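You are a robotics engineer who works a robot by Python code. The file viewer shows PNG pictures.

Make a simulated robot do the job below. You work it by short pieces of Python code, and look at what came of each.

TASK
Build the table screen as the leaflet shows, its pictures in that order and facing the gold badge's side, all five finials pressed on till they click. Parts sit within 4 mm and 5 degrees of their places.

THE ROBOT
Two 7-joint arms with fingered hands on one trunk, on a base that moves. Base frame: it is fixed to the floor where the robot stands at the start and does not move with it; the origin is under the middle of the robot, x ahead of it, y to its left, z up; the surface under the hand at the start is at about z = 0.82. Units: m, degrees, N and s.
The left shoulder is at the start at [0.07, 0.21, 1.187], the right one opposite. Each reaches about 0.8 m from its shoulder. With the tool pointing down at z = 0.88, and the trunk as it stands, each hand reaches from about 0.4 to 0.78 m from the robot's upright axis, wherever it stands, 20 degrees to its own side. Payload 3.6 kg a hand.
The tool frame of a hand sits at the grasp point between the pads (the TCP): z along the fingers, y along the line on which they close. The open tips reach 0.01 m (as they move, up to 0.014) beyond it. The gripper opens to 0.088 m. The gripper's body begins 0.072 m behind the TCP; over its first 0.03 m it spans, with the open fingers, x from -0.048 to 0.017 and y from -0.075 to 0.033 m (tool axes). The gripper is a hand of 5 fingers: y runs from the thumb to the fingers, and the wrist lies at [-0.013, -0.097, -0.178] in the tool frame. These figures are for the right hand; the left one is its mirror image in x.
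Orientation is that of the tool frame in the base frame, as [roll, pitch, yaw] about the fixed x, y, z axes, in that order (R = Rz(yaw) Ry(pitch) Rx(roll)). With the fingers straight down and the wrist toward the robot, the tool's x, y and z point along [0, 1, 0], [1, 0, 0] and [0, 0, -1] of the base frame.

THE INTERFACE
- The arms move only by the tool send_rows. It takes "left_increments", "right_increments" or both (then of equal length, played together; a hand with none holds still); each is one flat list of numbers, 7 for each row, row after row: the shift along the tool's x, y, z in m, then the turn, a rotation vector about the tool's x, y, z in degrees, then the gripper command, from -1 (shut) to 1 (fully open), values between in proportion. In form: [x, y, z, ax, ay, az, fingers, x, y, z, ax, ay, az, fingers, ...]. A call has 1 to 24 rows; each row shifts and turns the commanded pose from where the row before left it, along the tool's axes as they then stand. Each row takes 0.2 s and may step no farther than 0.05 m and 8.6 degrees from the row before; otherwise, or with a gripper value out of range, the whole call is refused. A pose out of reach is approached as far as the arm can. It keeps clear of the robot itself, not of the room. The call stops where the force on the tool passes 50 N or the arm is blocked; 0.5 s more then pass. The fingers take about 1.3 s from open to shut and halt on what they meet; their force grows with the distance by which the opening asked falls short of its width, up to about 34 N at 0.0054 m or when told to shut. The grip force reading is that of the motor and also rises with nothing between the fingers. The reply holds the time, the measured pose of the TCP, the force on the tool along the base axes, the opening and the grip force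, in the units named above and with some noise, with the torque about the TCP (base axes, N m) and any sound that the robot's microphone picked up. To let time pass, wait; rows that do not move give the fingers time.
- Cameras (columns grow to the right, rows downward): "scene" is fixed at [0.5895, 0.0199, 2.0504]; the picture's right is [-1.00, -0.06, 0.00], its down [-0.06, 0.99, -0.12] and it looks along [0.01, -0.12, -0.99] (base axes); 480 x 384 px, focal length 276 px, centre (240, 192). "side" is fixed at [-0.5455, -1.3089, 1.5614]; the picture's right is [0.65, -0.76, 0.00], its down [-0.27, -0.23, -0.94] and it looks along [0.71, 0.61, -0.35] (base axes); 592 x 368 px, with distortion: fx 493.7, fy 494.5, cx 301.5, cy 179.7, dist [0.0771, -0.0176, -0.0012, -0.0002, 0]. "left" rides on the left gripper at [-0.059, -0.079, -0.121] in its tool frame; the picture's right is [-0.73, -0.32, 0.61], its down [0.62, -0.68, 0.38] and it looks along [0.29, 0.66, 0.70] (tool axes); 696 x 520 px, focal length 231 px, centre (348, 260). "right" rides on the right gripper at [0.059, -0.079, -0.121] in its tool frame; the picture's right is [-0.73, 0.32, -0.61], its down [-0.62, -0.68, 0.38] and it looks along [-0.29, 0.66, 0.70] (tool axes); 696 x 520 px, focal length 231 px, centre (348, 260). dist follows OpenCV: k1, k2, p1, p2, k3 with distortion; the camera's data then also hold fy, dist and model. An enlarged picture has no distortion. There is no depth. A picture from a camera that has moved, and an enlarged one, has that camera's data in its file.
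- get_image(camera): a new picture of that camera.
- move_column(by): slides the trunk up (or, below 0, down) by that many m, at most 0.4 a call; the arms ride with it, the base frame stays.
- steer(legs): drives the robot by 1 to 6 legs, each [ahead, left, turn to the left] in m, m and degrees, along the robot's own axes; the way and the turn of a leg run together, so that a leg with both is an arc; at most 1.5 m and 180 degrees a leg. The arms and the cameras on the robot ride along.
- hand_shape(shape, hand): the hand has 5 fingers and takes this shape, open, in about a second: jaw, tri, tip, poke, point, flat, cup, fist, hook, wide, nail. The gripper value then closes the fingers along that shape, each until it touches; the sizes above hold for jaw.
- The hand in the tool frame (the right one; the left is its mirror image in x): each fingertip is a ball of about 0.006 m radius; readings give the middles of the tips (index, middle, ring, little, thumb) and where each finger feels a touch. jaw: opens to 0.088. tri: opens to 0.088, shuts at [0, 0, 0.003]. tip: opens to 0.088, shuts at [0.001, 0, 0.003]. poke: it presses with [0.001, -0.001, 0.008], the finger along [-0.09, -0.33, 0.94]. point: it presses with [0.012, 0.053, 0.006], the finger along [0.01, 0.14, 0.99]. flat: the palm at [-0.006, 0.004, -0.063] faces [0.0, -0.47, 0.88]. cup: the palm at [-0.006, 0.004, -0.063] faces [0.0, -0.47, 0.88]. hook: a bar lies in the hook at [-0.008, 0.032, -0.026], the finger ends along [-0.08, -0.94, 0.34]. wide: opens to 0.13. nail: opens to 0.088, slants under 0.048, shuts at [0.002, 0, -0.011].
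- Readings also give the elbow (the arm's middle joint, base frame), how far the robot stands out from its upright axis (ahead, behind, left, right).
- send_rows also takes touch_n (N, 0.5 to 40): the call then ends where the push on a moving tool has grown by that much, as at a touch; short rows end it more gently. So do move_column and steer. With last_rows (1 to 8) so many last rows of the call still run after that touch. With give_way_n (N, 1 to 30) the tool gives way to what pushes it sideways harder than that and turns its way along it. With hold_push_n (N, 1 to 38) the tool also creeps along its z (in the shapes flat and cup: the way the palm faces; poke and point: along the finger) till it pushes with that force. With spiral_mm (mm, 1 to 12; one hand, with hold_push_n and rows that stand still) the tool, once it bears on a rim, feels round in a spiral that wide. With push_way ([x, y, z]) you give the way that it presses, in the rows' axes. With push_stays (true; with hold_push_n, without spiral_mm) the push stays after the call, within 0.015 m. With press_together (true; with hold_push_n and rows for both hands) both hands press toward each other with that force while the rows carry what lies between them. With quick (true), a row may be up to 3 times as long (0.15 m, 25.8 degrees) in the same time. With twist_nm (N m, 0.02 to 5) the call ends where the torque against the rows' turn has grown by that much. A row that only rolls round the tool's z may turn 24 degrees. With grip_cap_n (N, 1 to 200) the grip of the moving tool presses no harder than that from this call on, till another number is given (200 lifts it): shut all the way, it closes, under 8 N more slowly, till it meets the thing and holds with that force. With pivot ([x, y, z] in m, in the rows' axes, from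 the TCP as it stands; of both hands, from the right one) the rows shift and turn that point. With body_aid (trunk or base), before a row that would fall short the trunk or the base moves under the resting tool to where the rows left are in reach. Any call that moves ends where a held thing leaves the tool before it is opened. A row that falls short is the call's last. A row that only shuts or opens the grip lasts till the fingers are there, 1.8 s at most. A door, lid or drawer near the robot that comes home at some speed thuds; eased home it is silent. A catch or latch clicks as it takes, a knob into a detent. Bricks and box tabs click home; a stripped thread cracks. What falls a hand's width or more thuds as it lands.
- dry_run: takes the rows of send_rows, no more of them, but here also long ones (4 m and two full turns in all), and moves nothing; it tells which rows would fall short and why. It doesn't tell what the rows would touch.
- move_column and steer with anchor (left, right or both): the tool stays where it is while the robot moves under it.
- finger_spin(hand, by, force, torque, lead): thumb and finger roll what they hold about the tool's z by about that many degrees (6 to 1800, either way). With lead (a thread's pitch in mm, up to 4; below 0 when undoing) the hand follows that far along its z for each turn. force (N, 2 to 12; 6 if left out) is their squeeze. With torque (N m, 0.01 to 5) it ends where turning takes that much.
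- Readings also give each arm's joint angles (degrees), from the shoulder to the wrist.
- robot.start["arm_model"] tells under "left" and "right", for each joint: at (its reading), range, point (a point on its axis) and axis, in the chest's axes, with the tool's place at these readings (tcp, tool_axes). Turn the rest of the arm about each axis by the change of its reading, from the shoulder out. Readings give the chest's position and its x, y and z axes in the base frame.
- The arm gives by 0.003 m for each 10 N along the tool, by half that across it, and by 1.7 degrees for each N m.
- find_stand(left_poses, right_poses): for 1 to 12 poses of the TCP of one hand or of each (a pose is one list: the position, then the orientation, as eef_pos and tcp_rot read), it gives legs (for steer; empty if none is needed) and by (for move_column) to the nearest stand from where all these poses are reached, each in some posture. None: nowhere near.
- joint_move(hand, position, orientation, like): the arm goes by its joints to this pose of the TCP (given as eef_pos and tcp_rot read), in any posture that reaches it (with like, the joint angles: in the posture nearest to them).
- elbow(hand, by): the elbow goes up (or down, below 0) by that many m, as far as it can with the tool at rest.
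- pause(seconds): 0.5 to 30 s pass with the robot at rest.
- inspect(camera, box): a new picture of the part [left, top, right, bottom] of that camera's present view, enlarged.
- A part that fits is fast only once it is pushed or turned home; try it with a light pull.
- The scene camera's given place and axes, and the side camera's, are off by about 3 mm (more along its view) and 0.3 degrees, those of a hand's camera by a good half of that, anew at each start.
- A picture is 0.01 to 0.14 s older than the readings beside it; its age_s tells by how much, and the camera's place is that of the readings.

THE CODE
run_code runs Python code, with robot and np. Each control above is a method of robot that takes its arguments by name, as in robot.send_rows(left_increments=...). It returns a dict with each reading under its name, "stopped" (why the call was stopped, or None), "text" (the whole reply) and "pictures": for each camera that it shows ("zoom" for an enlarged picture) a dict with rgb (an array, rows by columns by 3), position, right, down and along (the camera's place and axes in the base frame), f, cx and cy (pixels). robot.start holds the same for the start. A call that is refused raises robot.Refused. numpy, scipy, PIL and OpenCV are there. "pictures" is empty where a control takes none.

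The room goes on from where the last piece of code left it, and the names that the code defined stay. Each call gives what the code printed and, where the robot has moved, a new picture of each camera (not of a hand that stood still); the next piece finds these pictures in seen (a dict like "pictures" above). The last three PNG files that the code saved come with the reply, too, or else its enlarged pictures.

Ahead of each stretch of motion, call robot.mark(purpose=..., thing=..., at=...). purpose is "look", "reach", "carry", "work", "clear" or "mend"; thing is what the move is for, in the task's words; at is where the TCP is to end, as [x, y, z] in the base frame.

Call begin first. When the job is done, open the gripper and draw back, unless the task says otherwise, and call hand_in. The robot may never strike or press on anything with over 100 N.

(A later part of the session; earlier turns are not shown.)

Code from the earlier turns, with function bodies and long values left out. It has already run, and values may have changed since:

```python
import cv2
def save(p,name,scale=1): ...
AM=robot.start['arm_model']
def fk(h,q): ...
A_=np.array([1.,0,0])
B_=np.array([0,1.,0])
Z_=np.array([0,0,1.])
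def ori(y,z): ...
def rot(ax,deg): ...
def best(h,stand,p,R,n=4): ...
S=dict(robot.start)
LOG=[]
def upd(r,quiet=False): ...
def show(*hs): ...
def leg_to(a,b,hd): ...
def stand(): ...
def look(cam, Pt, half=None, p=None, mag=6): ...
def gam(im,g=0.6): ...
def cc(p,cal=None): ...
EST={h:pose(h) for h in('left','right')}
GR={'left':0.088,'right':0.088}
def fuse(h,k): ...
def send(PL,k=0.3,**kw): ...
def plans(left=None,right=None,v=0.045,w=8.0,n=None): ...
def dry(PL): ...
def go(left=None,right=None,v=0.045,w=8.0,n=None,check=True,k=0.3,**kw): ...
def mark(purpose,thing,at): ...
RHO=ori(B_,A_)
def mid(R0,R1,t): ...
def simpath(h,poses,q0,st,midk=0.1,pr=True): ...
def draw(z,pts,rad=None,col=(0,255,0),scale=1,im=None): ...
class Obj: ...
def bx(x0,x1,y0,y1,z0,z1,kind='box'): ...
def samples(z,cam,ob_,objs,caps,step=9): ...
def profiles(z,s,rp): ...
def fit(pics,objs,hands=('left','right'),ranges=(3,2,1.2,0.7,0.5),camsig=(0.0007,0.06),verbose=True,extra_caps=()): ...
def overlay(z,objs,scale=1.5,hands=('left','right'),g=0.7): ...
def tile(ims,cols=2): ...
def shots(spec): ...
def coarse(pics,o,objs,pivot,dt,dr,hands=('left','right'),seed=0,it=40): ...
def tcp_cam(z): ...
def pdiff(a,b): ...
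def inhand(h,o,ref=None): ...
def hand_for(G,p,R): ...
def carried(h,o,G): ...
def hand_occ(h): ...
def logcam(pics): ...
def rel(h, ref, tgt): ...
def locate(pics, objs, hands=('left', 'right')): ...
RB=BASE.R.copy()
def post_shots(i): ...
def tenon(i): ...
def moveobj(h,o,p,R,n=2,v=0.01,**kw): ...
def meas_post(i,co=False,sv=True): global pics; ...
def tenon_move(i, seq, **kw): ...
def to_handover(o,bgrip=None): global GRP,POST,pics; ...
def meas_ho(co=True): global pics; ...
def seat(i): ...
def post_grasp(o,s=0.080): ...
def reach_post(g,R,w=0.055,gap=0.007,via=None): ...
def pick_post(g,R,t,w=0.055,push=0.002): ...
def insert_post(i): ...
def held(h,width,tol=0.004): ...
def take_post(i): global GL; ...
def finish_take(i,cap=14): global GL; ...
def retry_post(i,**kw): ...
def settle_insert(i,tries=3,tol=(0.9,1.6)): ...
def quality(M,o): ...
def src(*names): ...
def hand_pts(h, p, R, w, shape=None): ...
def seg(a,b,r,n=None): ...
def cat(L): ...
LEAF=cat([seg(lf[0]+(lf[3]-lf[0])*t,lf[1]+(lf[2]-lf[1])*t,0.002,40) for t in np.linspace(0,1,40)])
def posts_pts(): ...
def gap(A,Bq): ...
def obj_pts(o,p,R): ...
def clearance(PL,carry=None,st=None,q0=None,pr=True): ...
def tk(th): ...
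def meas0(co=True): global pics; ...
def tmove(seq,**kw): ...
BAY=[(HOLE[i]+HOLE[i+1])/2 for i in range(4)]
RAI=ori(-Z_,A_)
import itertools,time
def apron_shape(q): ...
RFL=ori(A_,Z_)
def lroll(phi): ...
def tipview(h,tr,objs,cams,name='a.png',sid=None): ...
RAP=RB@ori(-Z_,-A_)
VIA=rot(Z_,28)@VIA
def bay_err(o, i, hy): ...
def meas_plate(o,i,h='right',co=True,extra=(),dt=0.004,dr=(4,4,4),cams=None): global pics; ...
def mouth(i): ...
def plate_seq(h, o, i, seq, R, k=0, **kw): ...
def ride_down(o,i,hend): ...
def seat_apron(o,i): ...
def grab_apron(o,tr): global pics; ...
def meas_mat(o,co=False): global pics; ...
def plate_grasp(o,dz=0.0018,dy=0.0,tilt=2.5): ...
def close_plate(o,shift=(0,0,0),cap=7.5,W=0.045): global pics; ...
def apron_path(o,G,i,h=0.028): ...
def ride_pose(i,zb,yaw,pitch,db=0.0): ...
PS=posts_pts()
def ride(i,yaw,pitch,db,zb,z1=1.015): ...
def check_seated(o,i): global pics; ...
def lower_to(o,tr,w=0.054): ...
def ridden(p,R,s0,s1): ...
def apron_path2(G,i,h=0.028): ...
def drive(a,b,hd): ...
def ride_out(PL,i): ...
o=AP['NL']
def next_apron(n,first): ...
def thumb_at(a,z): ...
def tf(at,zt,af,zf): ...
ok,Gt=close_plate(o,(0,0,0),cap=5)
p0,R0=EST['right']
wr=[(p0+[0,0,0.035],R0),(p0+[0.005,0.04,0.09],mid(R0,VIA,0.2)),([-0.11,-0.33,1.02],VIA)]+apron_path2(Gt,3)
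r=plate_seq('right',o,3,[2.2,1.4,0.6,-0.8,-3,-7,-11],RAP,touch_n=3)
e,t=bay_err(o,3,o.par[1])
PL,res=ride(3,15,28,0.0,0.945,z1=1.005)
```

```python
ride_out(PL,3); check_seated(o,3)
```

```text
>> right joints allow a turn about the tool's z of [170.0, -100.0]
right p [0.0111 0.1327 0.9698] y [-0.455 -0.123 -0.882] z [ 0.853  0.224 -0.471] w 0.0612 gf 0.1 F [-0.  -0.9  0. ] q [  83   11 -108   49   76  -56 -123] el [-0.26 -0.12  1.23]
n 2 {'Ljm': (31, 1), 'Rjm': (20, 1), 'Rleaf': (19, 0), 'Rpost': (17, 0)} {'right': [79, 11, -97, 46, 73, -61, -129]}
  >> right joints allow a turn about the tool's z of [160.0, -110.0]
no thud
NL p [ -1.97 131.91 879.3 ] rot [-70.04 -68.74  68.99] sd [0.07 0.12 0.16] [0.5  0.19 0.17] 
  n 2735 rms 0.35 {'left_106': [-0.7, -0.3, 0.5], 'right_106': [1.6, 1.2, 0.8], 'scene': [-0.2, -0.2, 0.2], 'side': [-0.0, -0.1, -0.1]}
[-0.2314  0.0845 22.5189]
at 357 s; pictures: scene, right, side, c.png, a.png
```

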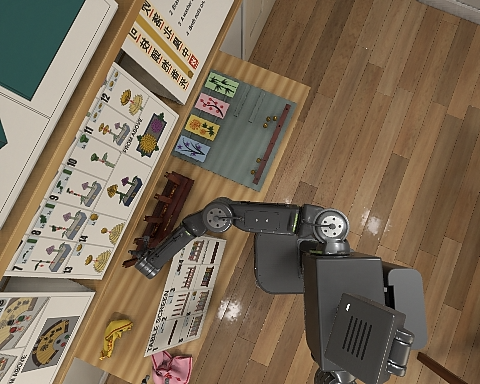

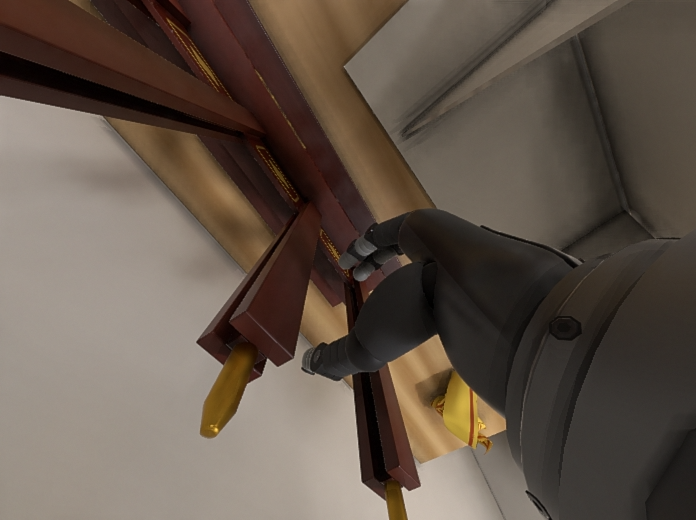

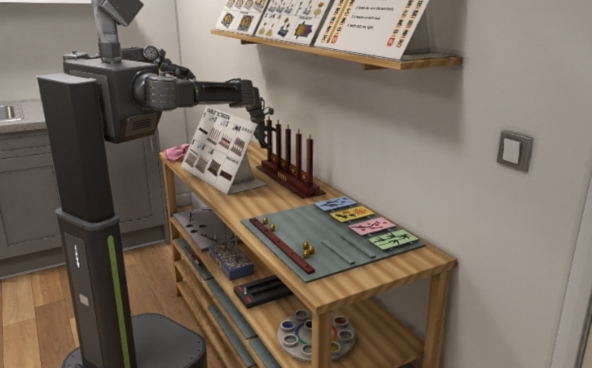

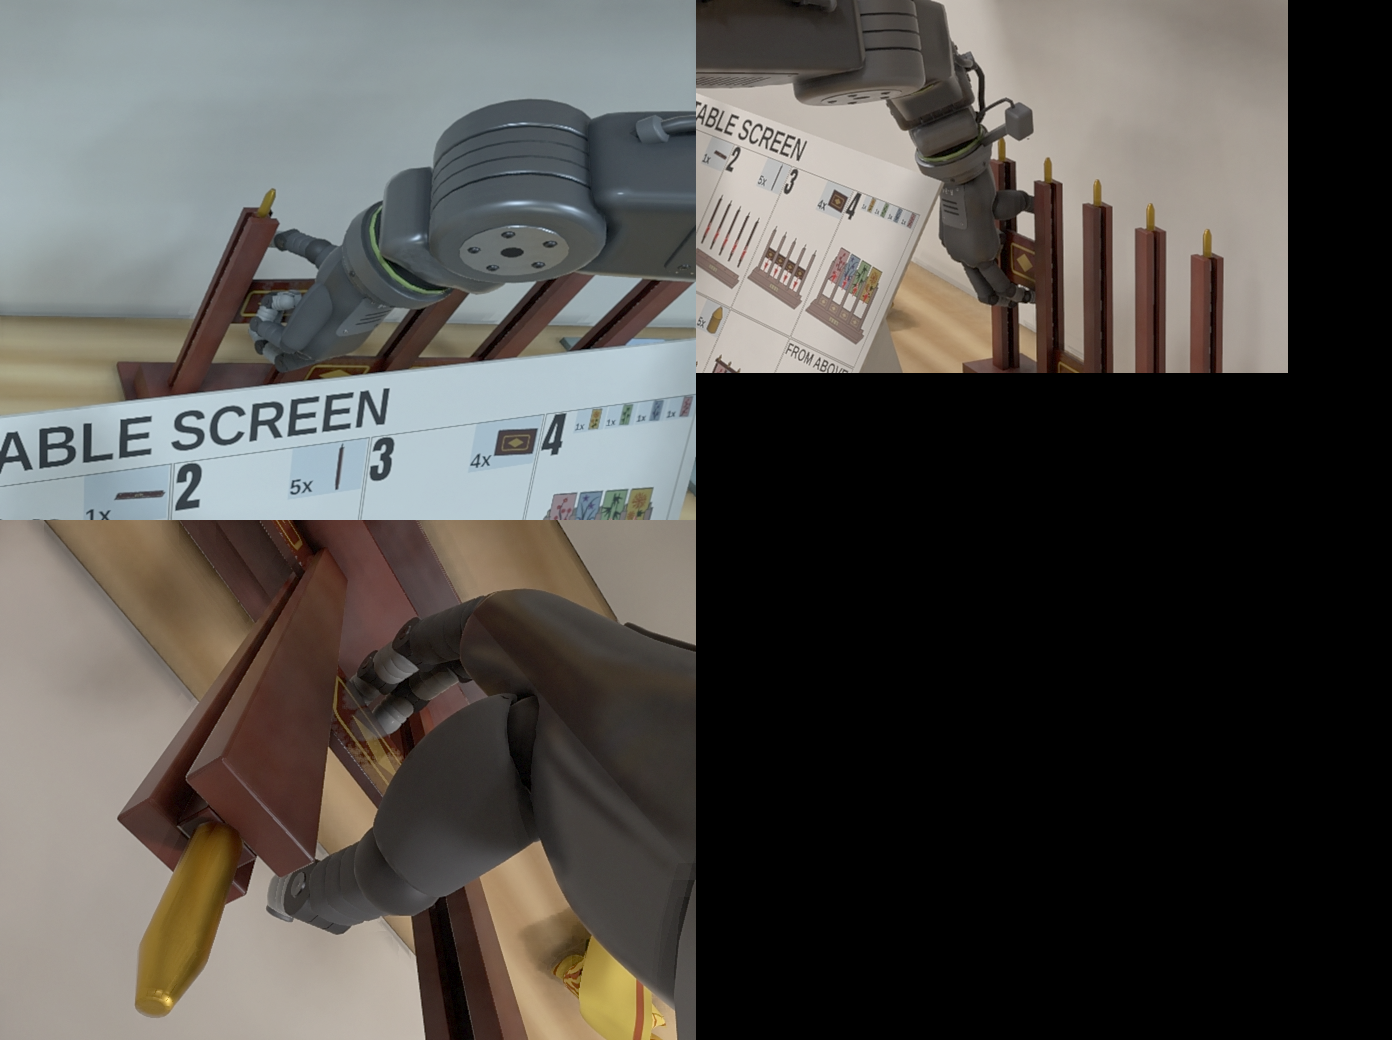

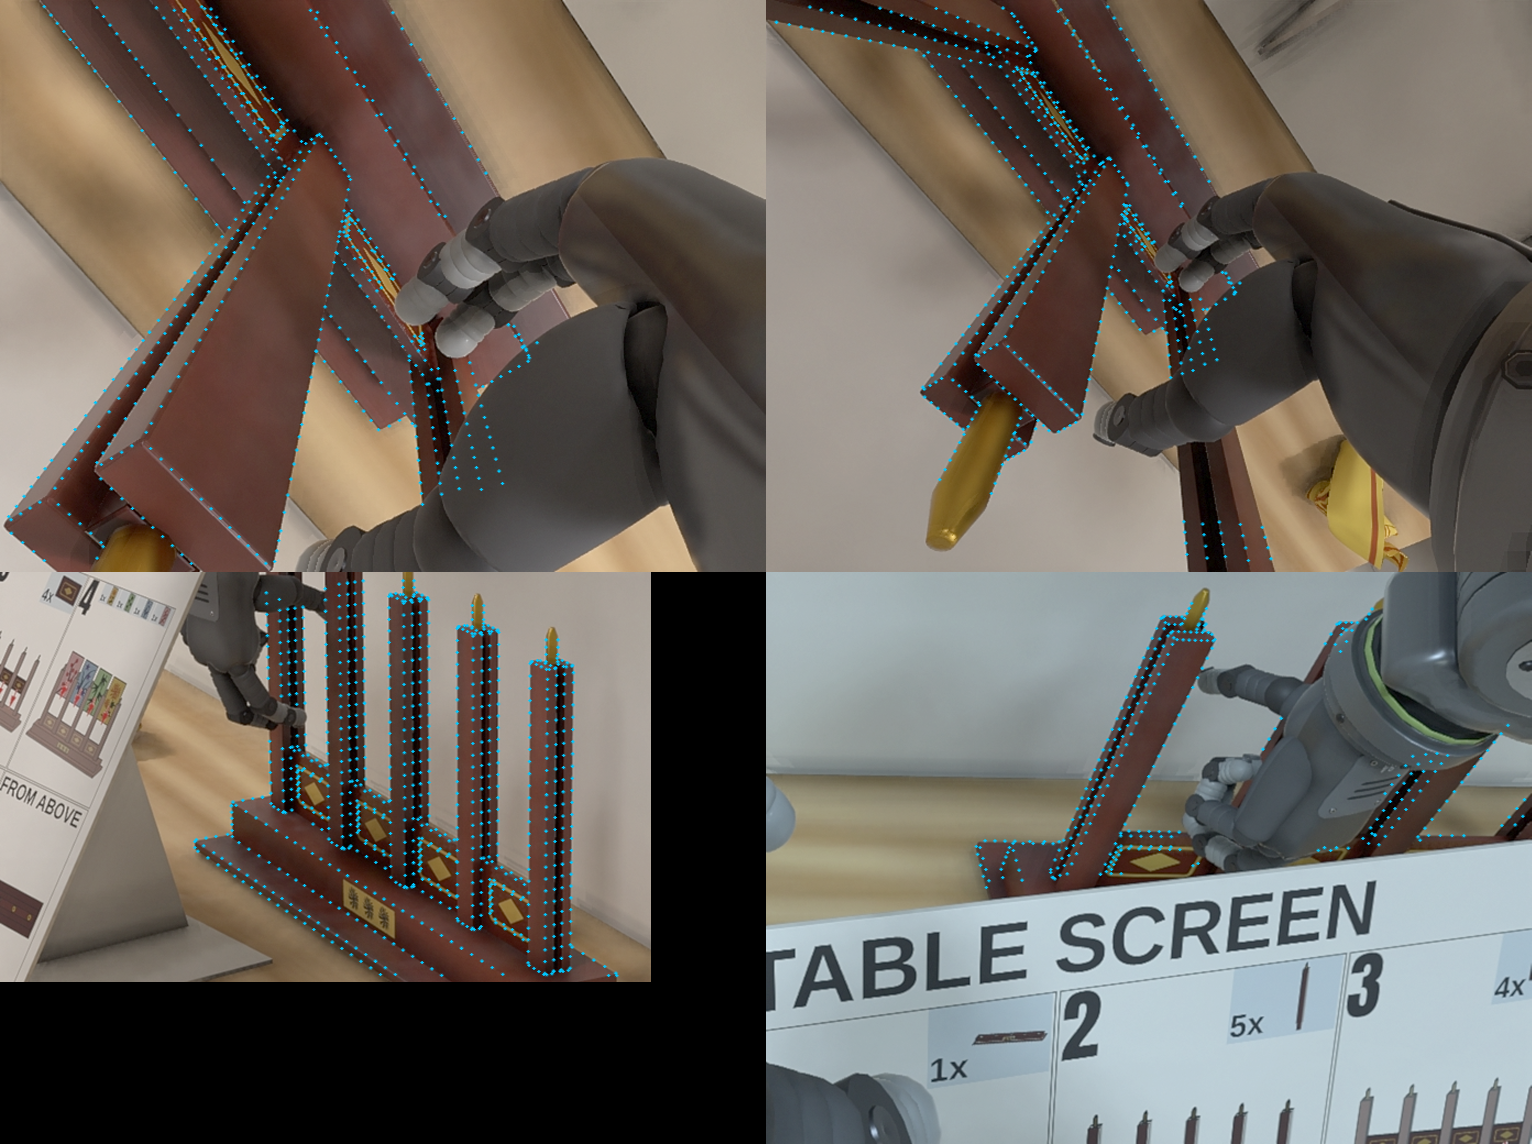

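```python
PND=np.array([0.0383,0.0715,0.00188])
def panel_shape(q):
    hx,hy,t=q if len(q) else PND
    return [bx(-hx,hx,-hy,hy,-t,t)]
PN={k:Obj(k,panel_shape,np.array([0.0115,b,0.8383]),RFL.copy(),PND.copy(),0.003,1.0,0.001) for k,b in dict(blue=-0.343,yellow=-0.4507,pink=-0.563,green=-0.673).items()}
pns=list(PN.values())
pics=shots([('scene',[0.01,-0.40,0.84],6),('scene',[0.01,-0.62,0.84],6),('side',[0.01,-0.40,0.84],6),('side',[0.01,-0.62,0.84],6)])
fit(pics,pns,ranges=(3,2,1.2,0.7),camsig=(0.001,0.05)); save(tile([overlay(z,pns,1.5) for z in pics]),'b.png')
m=AM['right']; pt_=np.array(m['point']); print(np.linalg.norm(np.diff(pt_[[1,3,5]],axis=0),axis=1), max(np.linalg.norm(np.subtract(*fk('right',[0,30,0,j,0,0,0])[2][[5,1]])) for j in (2,10,20)))
def a_of(hd,g=0.025): return -0.38-g-(0.103*np.cos(np.radians(hd))+0.088*abs(np.sin(np.radians(hd)))+0.13)
DB=ori(B_,-Z_); DNB=ori(-B_,-Z_)
for hd,zc in itertools.product((10,20,30),(1.12,1.2,1.27)):
    a0=a_of(hd); sb=0.07*np.sin(np.radians(hd))-0.21*np.cos(np.radians(hd))
    row=[]
    for R,dw in((DB,-0.097),(DNB,0.097)):
        for db in(-0.2,-0.1,0,0.1):
            x=best('right',(a0,-0.45+dw-db-sb,hd,zc),[0.0115,-0.45,0.841],R); row.append((round(-x[1]) if x[0]==0 else -round(x[0]*1000),int(x[2][3])))
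    print(hd,round(a0,3),zc,row)
```

```text
blue p [  11.41 -342.59  837.79] rot [  0.33   0.15 -89.88] sd [0.8  0.79 0.96] [0.17 0.11 0.11] [37.95 71.23  1.79]
yellow p [  10.98 -450.59  838.02] rot [  0.36   0.22 -89.88] sd [0.8  0.78 0.94] [0.14 0.09 0.09] [37.82 71.2   1.8 ]
pink p [  11.59 -563.39  838.27] rot [  0.45   0.31 -89.85] sd [0.8  0.77 0.92] [0.13 0.09 0.09] [37.73 71.26  1.77]
green p [  11.7  -673.79  838.45] rot [  0.51   0.45 -89.84] sd [0.8  0.76 0.9 ] [0.14 0.1  0.1 ] [37.55 71.21  1.9 ]
  n 1033 rms 0.26 {'scene': [-0.7, 0.4, 0.9], 'side': [0.7, -0.3, -0.8]}
[0.3082 0.2927] 0.600790203730773
10 -0.652 1.12 [(-15, 21), (1, 32), (8, 39), (11, 32), (5, 30), (0, 50), (0, 55), (0, 50)]
10 -0.652 1.2 [(-31, 2), (-9, 24), (6, 11), (-11, 2), (-12, 25), (4, 36), (0, 43), (3, 36)]
10 -0.652 1.27 [(-53, 2), (-34, 28), (-28, 24), (-38, 22), (-36, 22), (-11, 26), (-2, 11), (-12, 2)]
20 -0.662 1.12 [(0, 26), (6, 48), (12, 53), (15, 48), (3, 46), (0, 60), (0, 64), (0, 60)]
20 -0.662 1.2 [(-11, 11), (8, 33), (15, 41), (18, 34), (11, 31), (3, 50), (0, 55), (0, 50)]
20 -0.662 1.27 [(-36, 22), (-16, 27), (-6, 5), (-17, 23), (-19, 2), (10, 30), (3, 38), (0, 31)]
30 -0.668 1.12 [(1, 44), (11, 59), (17, 63), (19, 59), (1, 57), (0, 69), (-3, 73), (-8, 70)]
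30 -0.668 1.2 [(1, 27), (14, 48), (20, 53), (23, 48), (10, 46), (2, 60), (0, 64), (0, 60)]
30 -0.668 1.27 [(-18, 27), (10, 27), (19, 36), (22, 27), (19, 22), (9, 46), (3, 51), (0, 46)]
at 357 s; pictures: b.png
```

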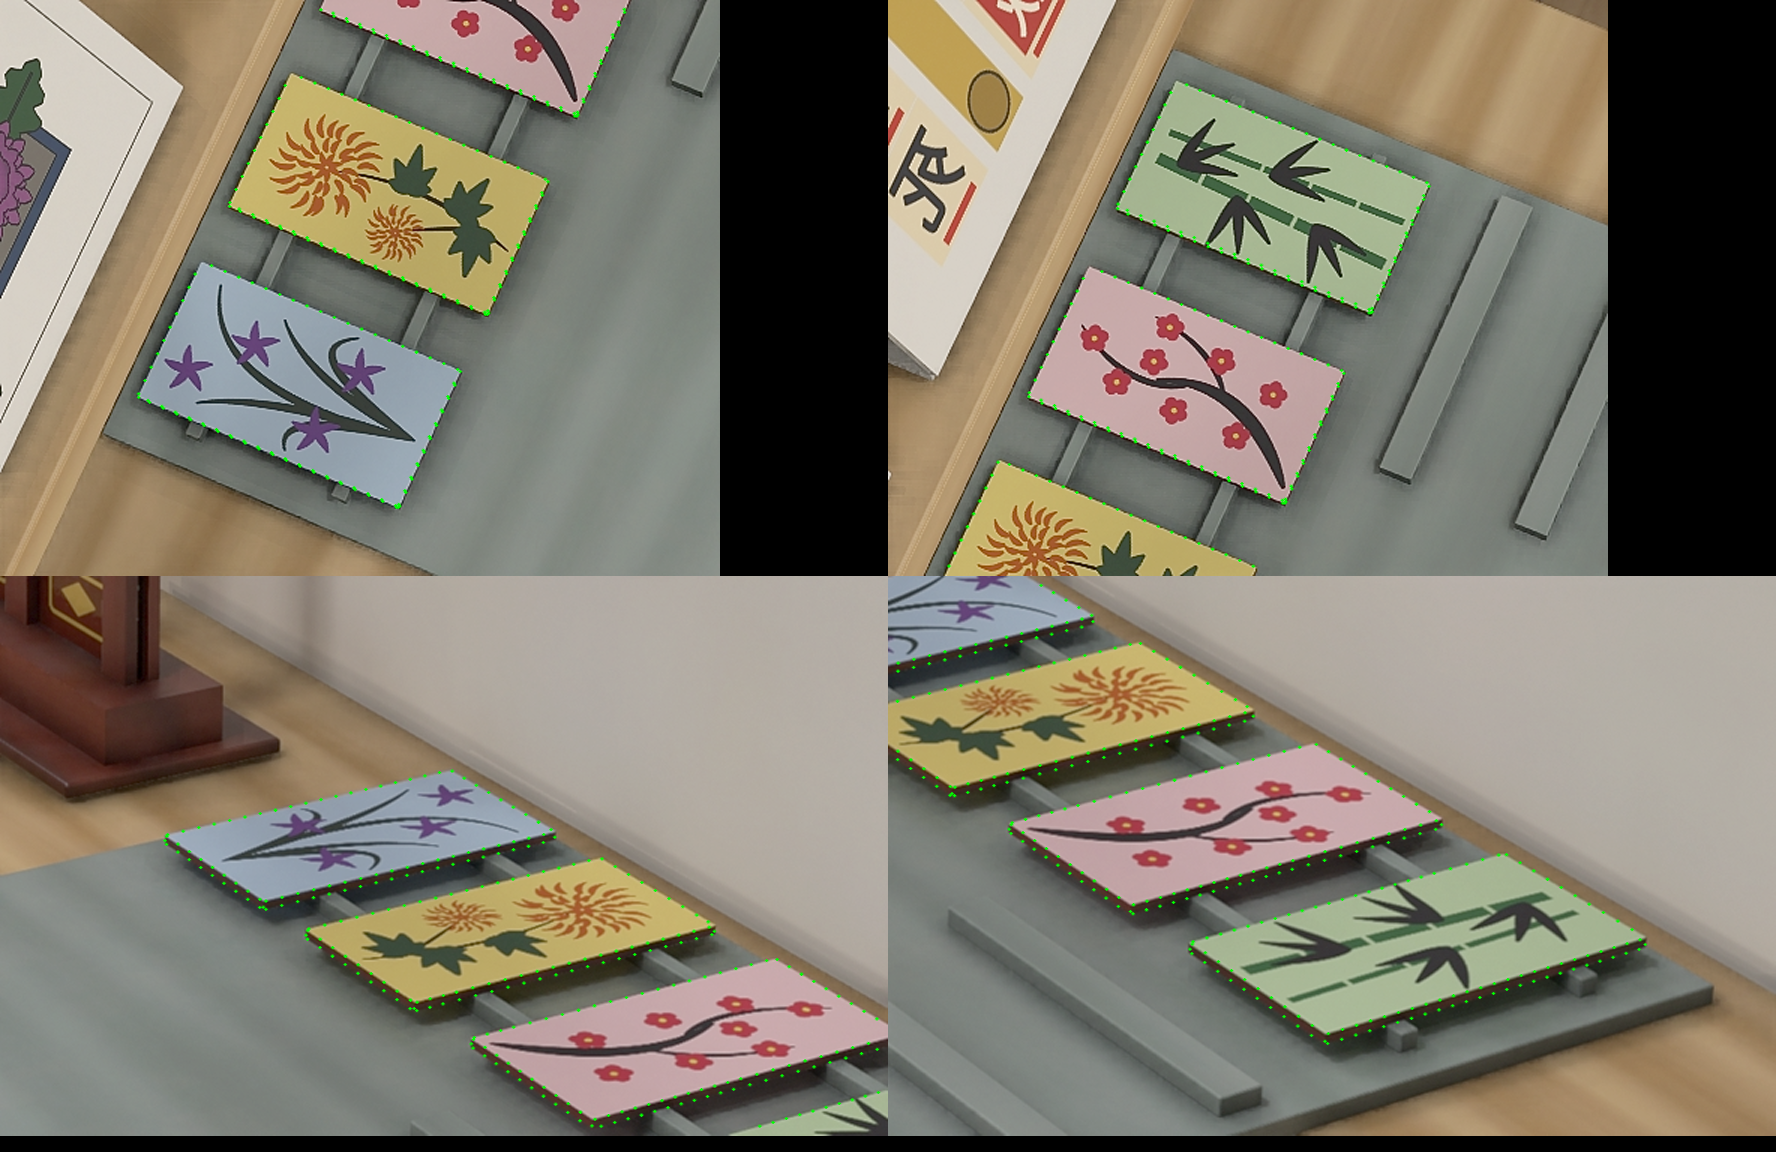

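```python
PND=np.array([0.0380,0.0713,0.00185])
for q in pns: q.par=PND.copy(); q.sp=None
PHI=38; RL=lroll(PHI); RPU=RB@ori(Z_,-A_)   # upright panel
GLP=np.array([0.0,0.018,PND[1]-0.014])   # left tips from the panel's middle (a,b,z)
def ltcp(c): return np.array(c)+GLP-RL[:,2]*0.003
t0=time.time()
for hd,zc in itertools.product((-10,0,10,20),(1.2,1.27)):
    a0=a_of(hd); row=[]
    for db in (-0.25,-0.15,-0.05,0.05):
        b0=db; rr=[best('left',(a0,b0,hd,zc),ltcp([0,0,z]),RL) for z in (1.121,1.01)]
        row.append([(round(-x[1]) if x[0]==0 else -round(x[0]*1000),int(x[2][3])) for x in rr])
    print(hd,round(a0,3),zc,row)
```

```text
-10 -0.652 1.2 [[(20, 77), (34, 81)], [(25, 86), (37, 90)], [(26, 89), (37, 93)], [(27, 85), (34, 89)]]
-10 -0.652 1.27 [[(29, 81), (42, 80)], [(33, 90), (46, 89)], [(33, 93), (44, 92)], [(31, 89), (39, 88)]]
0 -0.638 1.2 [[(20, 71), (31, 76)], [(25, 80), (36, 85)], [(28, 82), (36, 86)], [(28, 77), (35, 82)]]
0 -0.638 1.27 [[(27, 75), (37, 74)], [(32, 84), (42, 83)], [(33, 86), (42, 85)], [(32, 81), (39, 80)]]
10 -0.652 1.2 [[(18, 51), (26, 57)], [(24, 62), (33, 67)], [(27, 63), (35, 68)], [(27, 57), (29, 62)]]
10 -0.652 1.27 [[(23, 57), (31, 55)], [(29, 66), (38, 65)], [(32, 68), (41, 67)], [(29, 61), (28, 60)]]
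20 -0.662 1.2 [[(-9, 20), (19, 22)], [(20, 33), (29, 42)], [(17, 36), (21, 44)], [(-1, 19), (6, 33)]]
20 -0.662 1.27 [[(16, 19), (-1, 11)], [(26, 41), (28, 39)], [(20, 43), (20, 42)], [(5, 31), (4, 29)]]
at 357 s; pictures: none, as the robot has not moved
```

```python
BAYOF=dict(yellow=0,green=1,blue=2,pink=3)
def f_(x): return (round(-x[1]) if x[0]==0 else -round(x[0]*1000),int(x[2][3]))
def ev(st_,k,hoc):
    q=PN[k]; bb=BAY[BAYOF[k]][1]
    return [f_(best('right',st_,q.p+[-0.004,0,0.003],DB)),f_(best('right',st_,hoc,RHO)),f_(best('left',st_,ltcp(hoc),RL)),f_(best('left',st_,ltcp([0,bb,1.121]),RL)),f_(best('left',st_,ltcp([0,bb,1.01]),RL))]
for hd,b0,zc in itertools.product((17,20,23),(-0.14,-0.17,-0.20),(1.17,1.21)):
    st_=(a_of(hd,0.02),b0,hd,zc); print(np.round(st_,3),ev(st_,'blue',[-0.09,-0.2,1.06]))
```

```text
[-0.654 -0.14  17.     1.17 ] [(6, 40), (8, 135), (28, 80), (17, 40), (26, 51)]
[-0.654 -0.14  17.     1.21 ] [(5, 28), (12, 132), (29, 82), (21, 46), (29, 51)]
[-0.654 -0.17  17.     1.17 ] [(9, 43), (9, 134), (31, 83), (15, 35), (24, 47)]
[-0.654 -0.17  17.     1.21 ] [(9, 34), (13, 131), (33, 85), (19, 41), (27, 47)]
[-0.654 -0.2   17.     1.17 ] [(11, 46), (11, 133), (31, 85), (11, 27), (22, 42)]
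[-0.654 -0.2   17.     1.21 ] [(11, 38), (14, 129), (33, 86), (16, 36), (24, 43)]
[-0.657 -0.14  20.     1.17 ] [(7, 43), (7, 137), (24, 76), (14, 26), (25, 42)]
[-0.657 -0.14  20.     1.21 ] [(7, 34), (10, 133), (24, 77), (19, 35), (28, 42)]
[-0.657 -0.17  20.     1.17 ] [(10, 47), (8, 136), (28, 78), (9, 11), (22, 37)]
[-0.657 -0.17  20.     1.21 ] [(10, 39), (11, 132), (29, 80), (16, 29), (25, 38)]
[-0.657 -0.2   20.     1.17 ] [(12, 49), (9, 135), (32, 80), (-9, 2), (20, 30)]
[-0.657 -0.2   20.     1.21 ] [(13, 42), (13, 131), (33, 82), (12, 16), (22, 31)]
[-0.659 -0.14  23.     1.17 ] [(8, 46), (5, 138), (19, 71), (-11, 19), (23, 30)]
[-0.659 -0.14  23.     1.21 ] [(8, 37), (9, 134), (19, 73), (12, 14), (24, 31)]
[-0.659 -0.17  23.     1.17 ] [(11, 50), (6, 137), (23, 74), (-17, 22), (19, 21)]
[-0.659 -0.17  23.     1.21 ] [(11, 42), (10, 134), (24, 75), (-7, 17), (21, 22)]
[-0.659 -0.2   23.     1.17 ] [(13, 52), (7, 136), (28, 76), (-25, 22), (-6, 16)]
[-0.659 -0.2   23.     1.21 ] [(14, 45), (11, 133), (28, 77), (-16, 22), (-4, 15)]
at 357 s; pictures: none, as the robot has not moved
```

```python
zA=look('side',[-0.4,-0.45,0.3],mag=1.8); zB=look('left',[-0.45,-0.1,0.2],mag=3)
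ims=[]
for z in (zA,zB):
    q=cc(z); sc=1600/z['rgb'].shape[1]*0.55; im=cv2.resize(gam(z['rgb'],0.6),None,fx=sc,fy=sc,interpolation=cv2.INTER_CUBIC)
    for zz in (0.0,0.1,0.2,0.3,0.4,0.5,0.82): im=draw(z,[[-0.38,b,zz] for b in np.arange(-0.8,0.3,0.05)],scale=sc,im=im,col=(255,0,0) if zz in(0,0.82) else (0,255,0))
    ims.append(im)
save(tile(ims),'a.png'); print(robot.start['stands out'],[l.get('stands out') for l in LOG[::25]])
```

```text
[0.632, 0.267, 0.33, 0.575] [[0.632, 0.267, 0.33, 0.575], [0.756, 0.267, 0.422, 0.487], [0.735, 0.267, 0.36, 0.489], [0.719, 0.267, 0.298, 0.49], [0.552, 0.267, 0.335, 0.505], [0.616, 0.267, 0.542, 0.635], [0.615, 0.267, 0.541, 0.784]]
at 357 s; pictures: a.png
```

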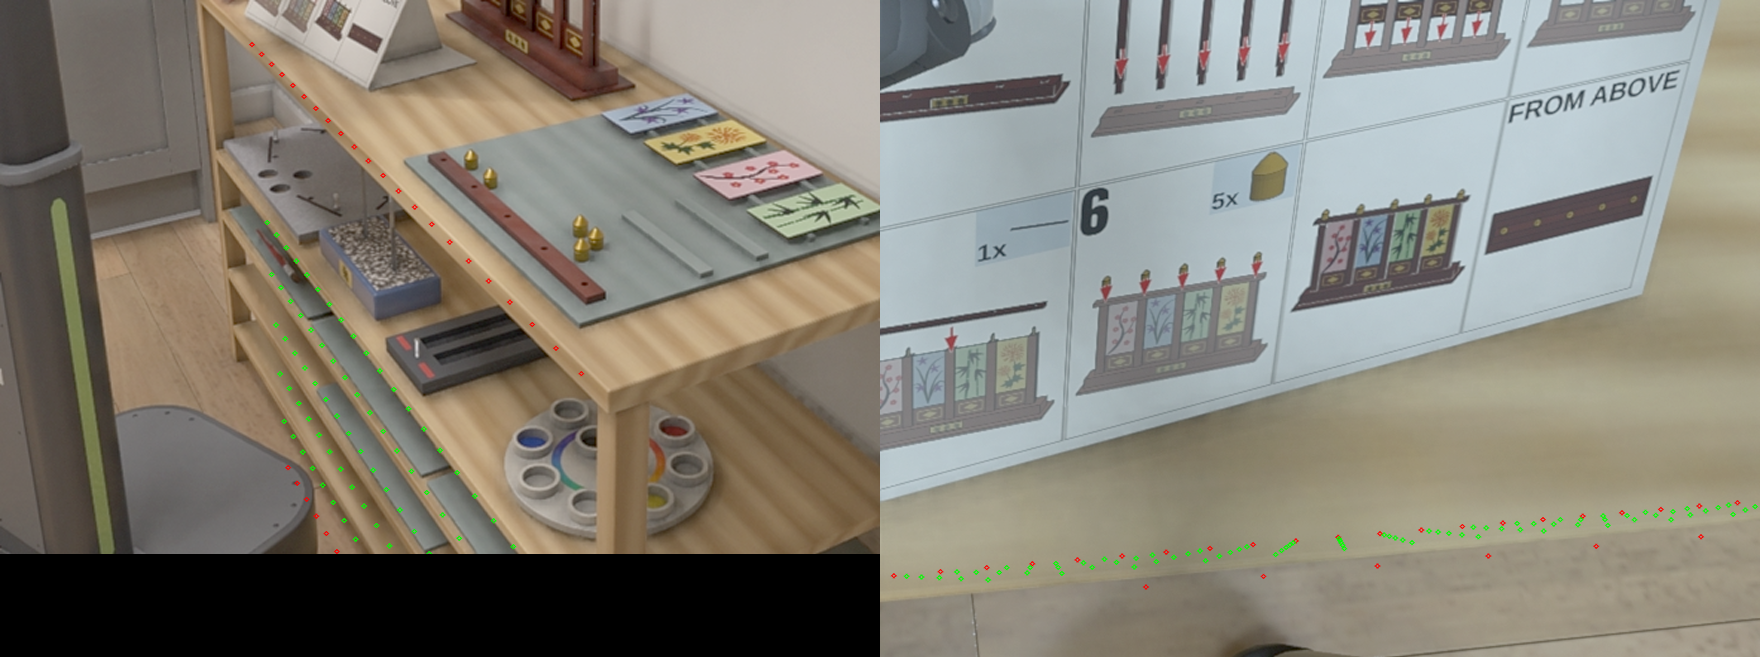

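```python
ST1=(-0.662,-0.18,17.5,1.21); p0,R0=EST['right']; s0=stand()
RC=tk(50)
w1=[(p0+[-0.008,0,0.06],R0,0.06),(p0+[-0.03,-0.005,0.125],mid(R0,rot(Z_,15)@RAI,0.3),0.07),([-0.05,0.03,1.14],rot(Z_,15)@mid(VIA,RAI,0.85),0.088),([-0.08,-0.10,1.14],rot(Z_,15)@mid(VIA,RAI,0.3),0.088)]
PL=plans(right=w1); res,q1=clearance(PL); print(dry(PL))
E0=dict(EST); G0=dict(GR)
EST['right']=ridden(*w1[-1][:2],s0,ST1); EST['left']=ridden(*E0['left'],s0,ST1[:3]+(s0[3],)); print(EST['right'][0],EST['left'][0]); GR['right']=0.088
def panel_grasp(o,da=-0.006,dz=0.0022,tilt=0.6):
    x=o.R[:,0].copy(); x[2]=0; R=ori(-x,-Z_)@rot([1,0,0],-tilt); return o.w([0,da,0])+[0,0,dz],R
gp,Rp=panel_grasp(PN['blue'])
w2=[([-0.03,-0.33,0.97],mid(EST['right'][1],Rp,0.7)),(gp+[0,0,0.07],Rp),(gp+[0,0,0.018],Rp)]
PL=plans(right=w2); res,q2=clearance(PL,st=ST1,q0=q1)
EST.update(E0); GR.update(G0); print(leg_to(*ST1[:3]))
```

```text
n 12 {'Ljm': (26, 11), 'Rjm': (12, 6), 'Rleaf': (30, 7), 'Rpost': (19, 0)} {'right': [91, 71, -91, 123, 51, -63, -62]}
every row is in reach
[-0.0496 -0.3071  1.0757] [-0.1849  0.2041  1.1881]
n 13 {'Ljm': (19, 0), 'Rjm': (8, 12), 'Rtable': (17, 12), 'Rwall': (43, 11)} {'right': [64, 42, -69, 36, 115, -73, -90]}
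[-0.00856304204599194, -0.13766942595415066, -6.999999999999999]
at 357 s; pictures: scene, side
```

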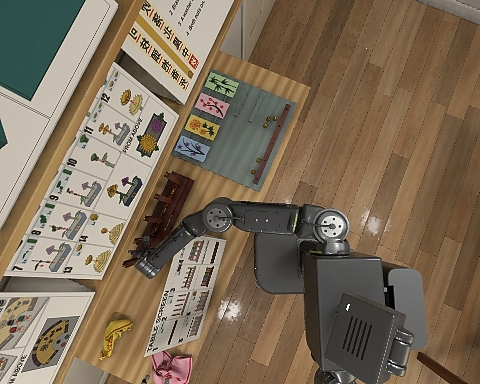

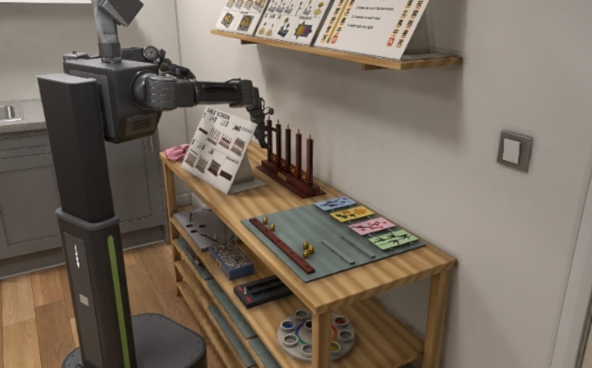

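```python
mark('clear','apron',w1[-1][0]); go(right=w1)
mark('reach','blue panel',gp)
drive(*ST1[:3])
def column(z,anchor=None):
    by=z-stand()[3]; kw=dict(anchor=anchor) if anchor else {}
    upd(robot.move_column(by=float(by),**kw))
    for h in('left','right'):
        if anchor not in(h,'both'): EST[h]=(EST[h][0]+[0,0,by],EST[h][1])
        fuse(h,0.6)
    print(np.round(stand(),4))
column(1.21,'left'); show()
w2=[([-0.03,-0.33,0.97],mid(EST['right'][1],Rp,0.7)),(gp+[0,0,0.07],Rp),(gp+[0,0,0.03],Rp)]
PL=plans(right=w2); res,_=clearance(PL); t=dry(PL); print(t)
```

```text
>> right joints allow a turn about the tool's z of [110.0, -80.0]
stand [-0.6563 -0.176  17.4     1.2743]
left off plan by [-6.  -4.2  1.2] [0.3  0.04 0.2 ]
right off plan by [-6.5 -4.1  0.5] [0.11 0.08 0.39]
[-0.6563 -0.1759 17.4     1.2116]
left p [-0.184   0.2053  1.1895] y [ 0.989  0.15  -0.   ] z [ 0.106 -0.702 -0.705] w 0.0439 gf 0.1 F [0.3 0.  0.2] q [100  65 -86  91 121 -52  27] el [-0.59  0.34  1.24]
right p [-0.0505 -0.3072  1.0766] y [-0.097  0.668 -0.738] z [ 0.922 -0.219 -0.319] w 0.0866 gf 0.1 F [-0.3 -0.4  0.9] q [ 103   71 -105  125   52  -61  -59] el [-0.33 -0.59  1.23]
n 12 {'Ljm': (22, 11), 'Rjm': (9, 11), 'Rtable': (29, 11), 'Rwall': (43, 11)} {'right': [64, 45, -71, 42, 116, -72, -88]}
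every row is in reach
at 364 s; pictures: scene, right, left, side
```

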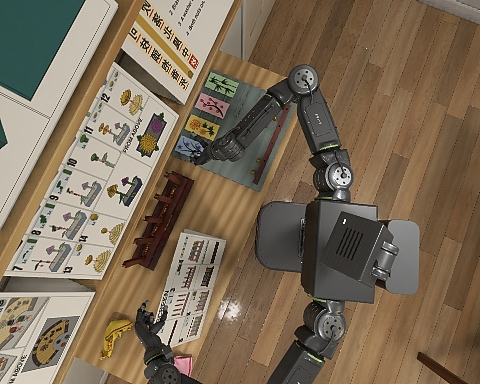

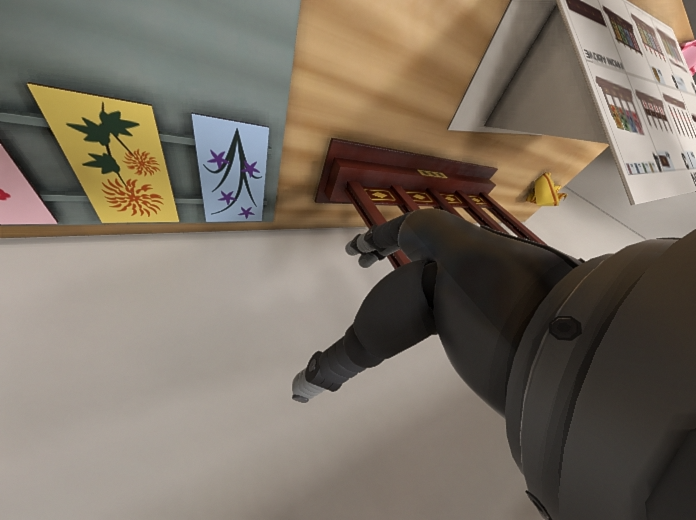

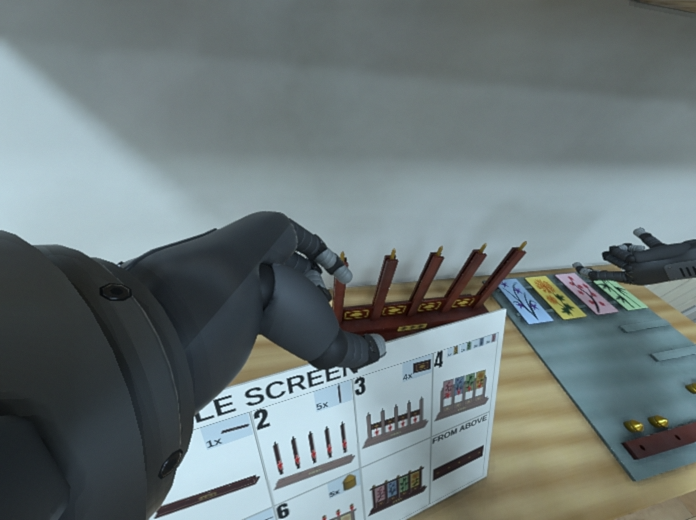

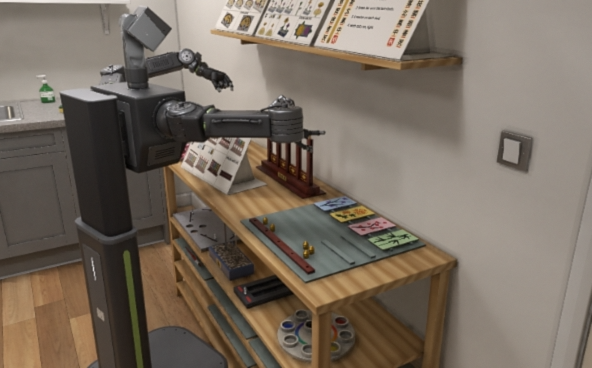

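```python
aps=pns
o=PN['blue']; gp,Rp=panel_grasp(o)
mark('reach','blue picture panel',gp)
go(right=w2); show('right')
tr=meas_mat(o,co=True)
```

```text
>> right joints allow a turn about the tool's z of [40.0, -10.0]
right p [ 0.0058 -0.3439  0.8699] y [0.002 1.    0.012] z [ 0.002  0.012 -1.   ] w 0.0866 gf 0.1 F [-0.2 -0.2 -0.7] q [ 72  47 -91  46 131 -66 -89] el [-0.26 -0.49  1.14]
blue p [  11.54 -341.89  837.6 ] rot [  0.15  -0.09 -90.01] sd [0.22 0.12 0.14] [0.15 0.1  0.1 ] 
  n 473 rms 0.283 {'right_108': [1.7, -0.0, -1.3], 'scene': [-0.5, 0.9, 1.1], 'side': [0.1, -0.3, -0.8]}
in tool [-4.1 -1.2 32.1] off (array([ 1.86,  1.95, -0.23]), array([-0.01, -0.04, -0.31])) 
 tips in plate [[-51.2, -11.5, 30.3], [-51.2, 3.7, 30.1], [48.8, -4.9, 30.4]]
at 367 s; pictures: scene, right, side, b.png
```

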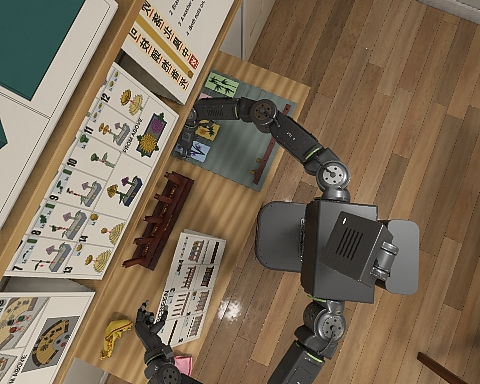

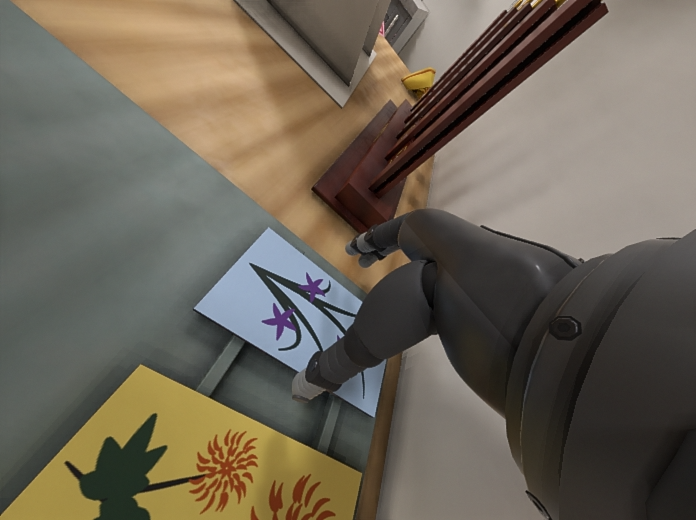

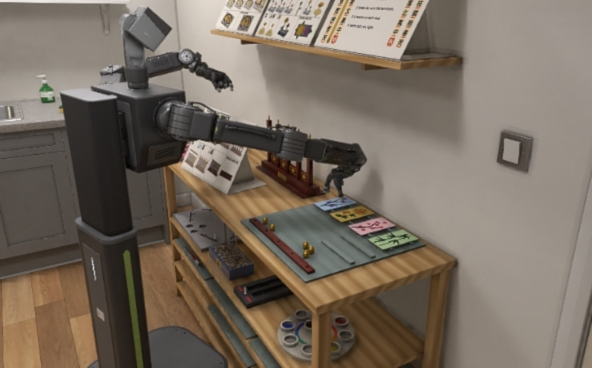

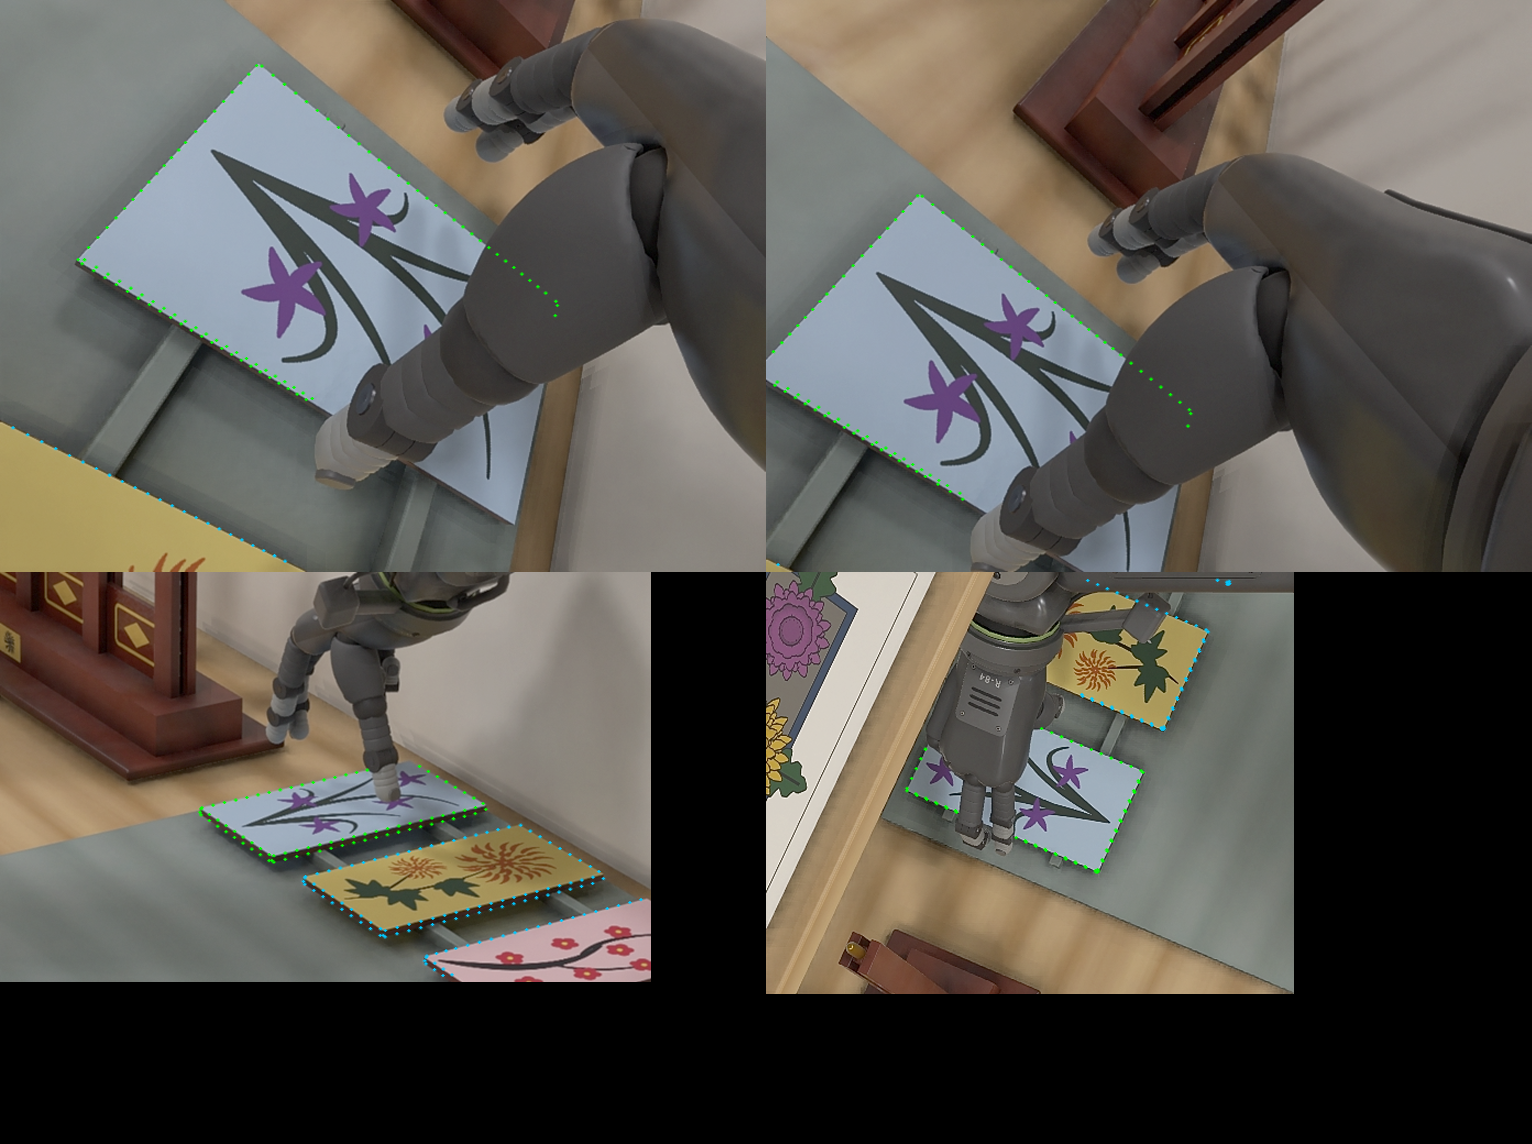

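```python
gp,Rp=panel_grasp(o); p,R=rel('right',tr,(gp,Rp))
p0=EST['right'][0]
send({'right':[(np.r_[p[:2],p[2]+0.017],R,0.088),(p+[0,0,0.006],R,0.088),(p+[0,0,0.0015],R,0.088),(p,R,0.088)]},k=0); show('right')
tr=meas_mat(o)
```

```text
>> right joints allow a turn about the tool's z of [40.0, -10.0]
right p [ 0.0027 -0.3428  0.8394] y [-0.009  1.     0.009] z [-0.     0.009 -1.   ] w 0.0866 gf 0.1 F [-0.8  0.  -0.5] q [ 71  44 -95  40 136 -65 -94] el [-0.25 -0.47  1.13]
blue p [  11.72 -341.39  837.41] rot [  0.14   0.   -89.98] sd [0.25 0.15 0.16] [0.16 0.11 0.1 ] 
  n 451 rms 0.294 {'right_109': [0.3, 0.7, 0.5], 'scene': [-0.2, 1.3, 1.0], 'side': [0.0, -0.4, -0.7]}
in tool [-5.7  0.3  0.9] off (array([ 2.32,  2.09, -1.69]), array([ 0.03,  0.01, -0.  ])) 
 tips in plate [[-49.9, -13.6, -0.9], [-50.1, 1.6, -1.1], [50.0, -6.1, -0.7]]
at 368 s; pictures: scene, right, side, b.png
```

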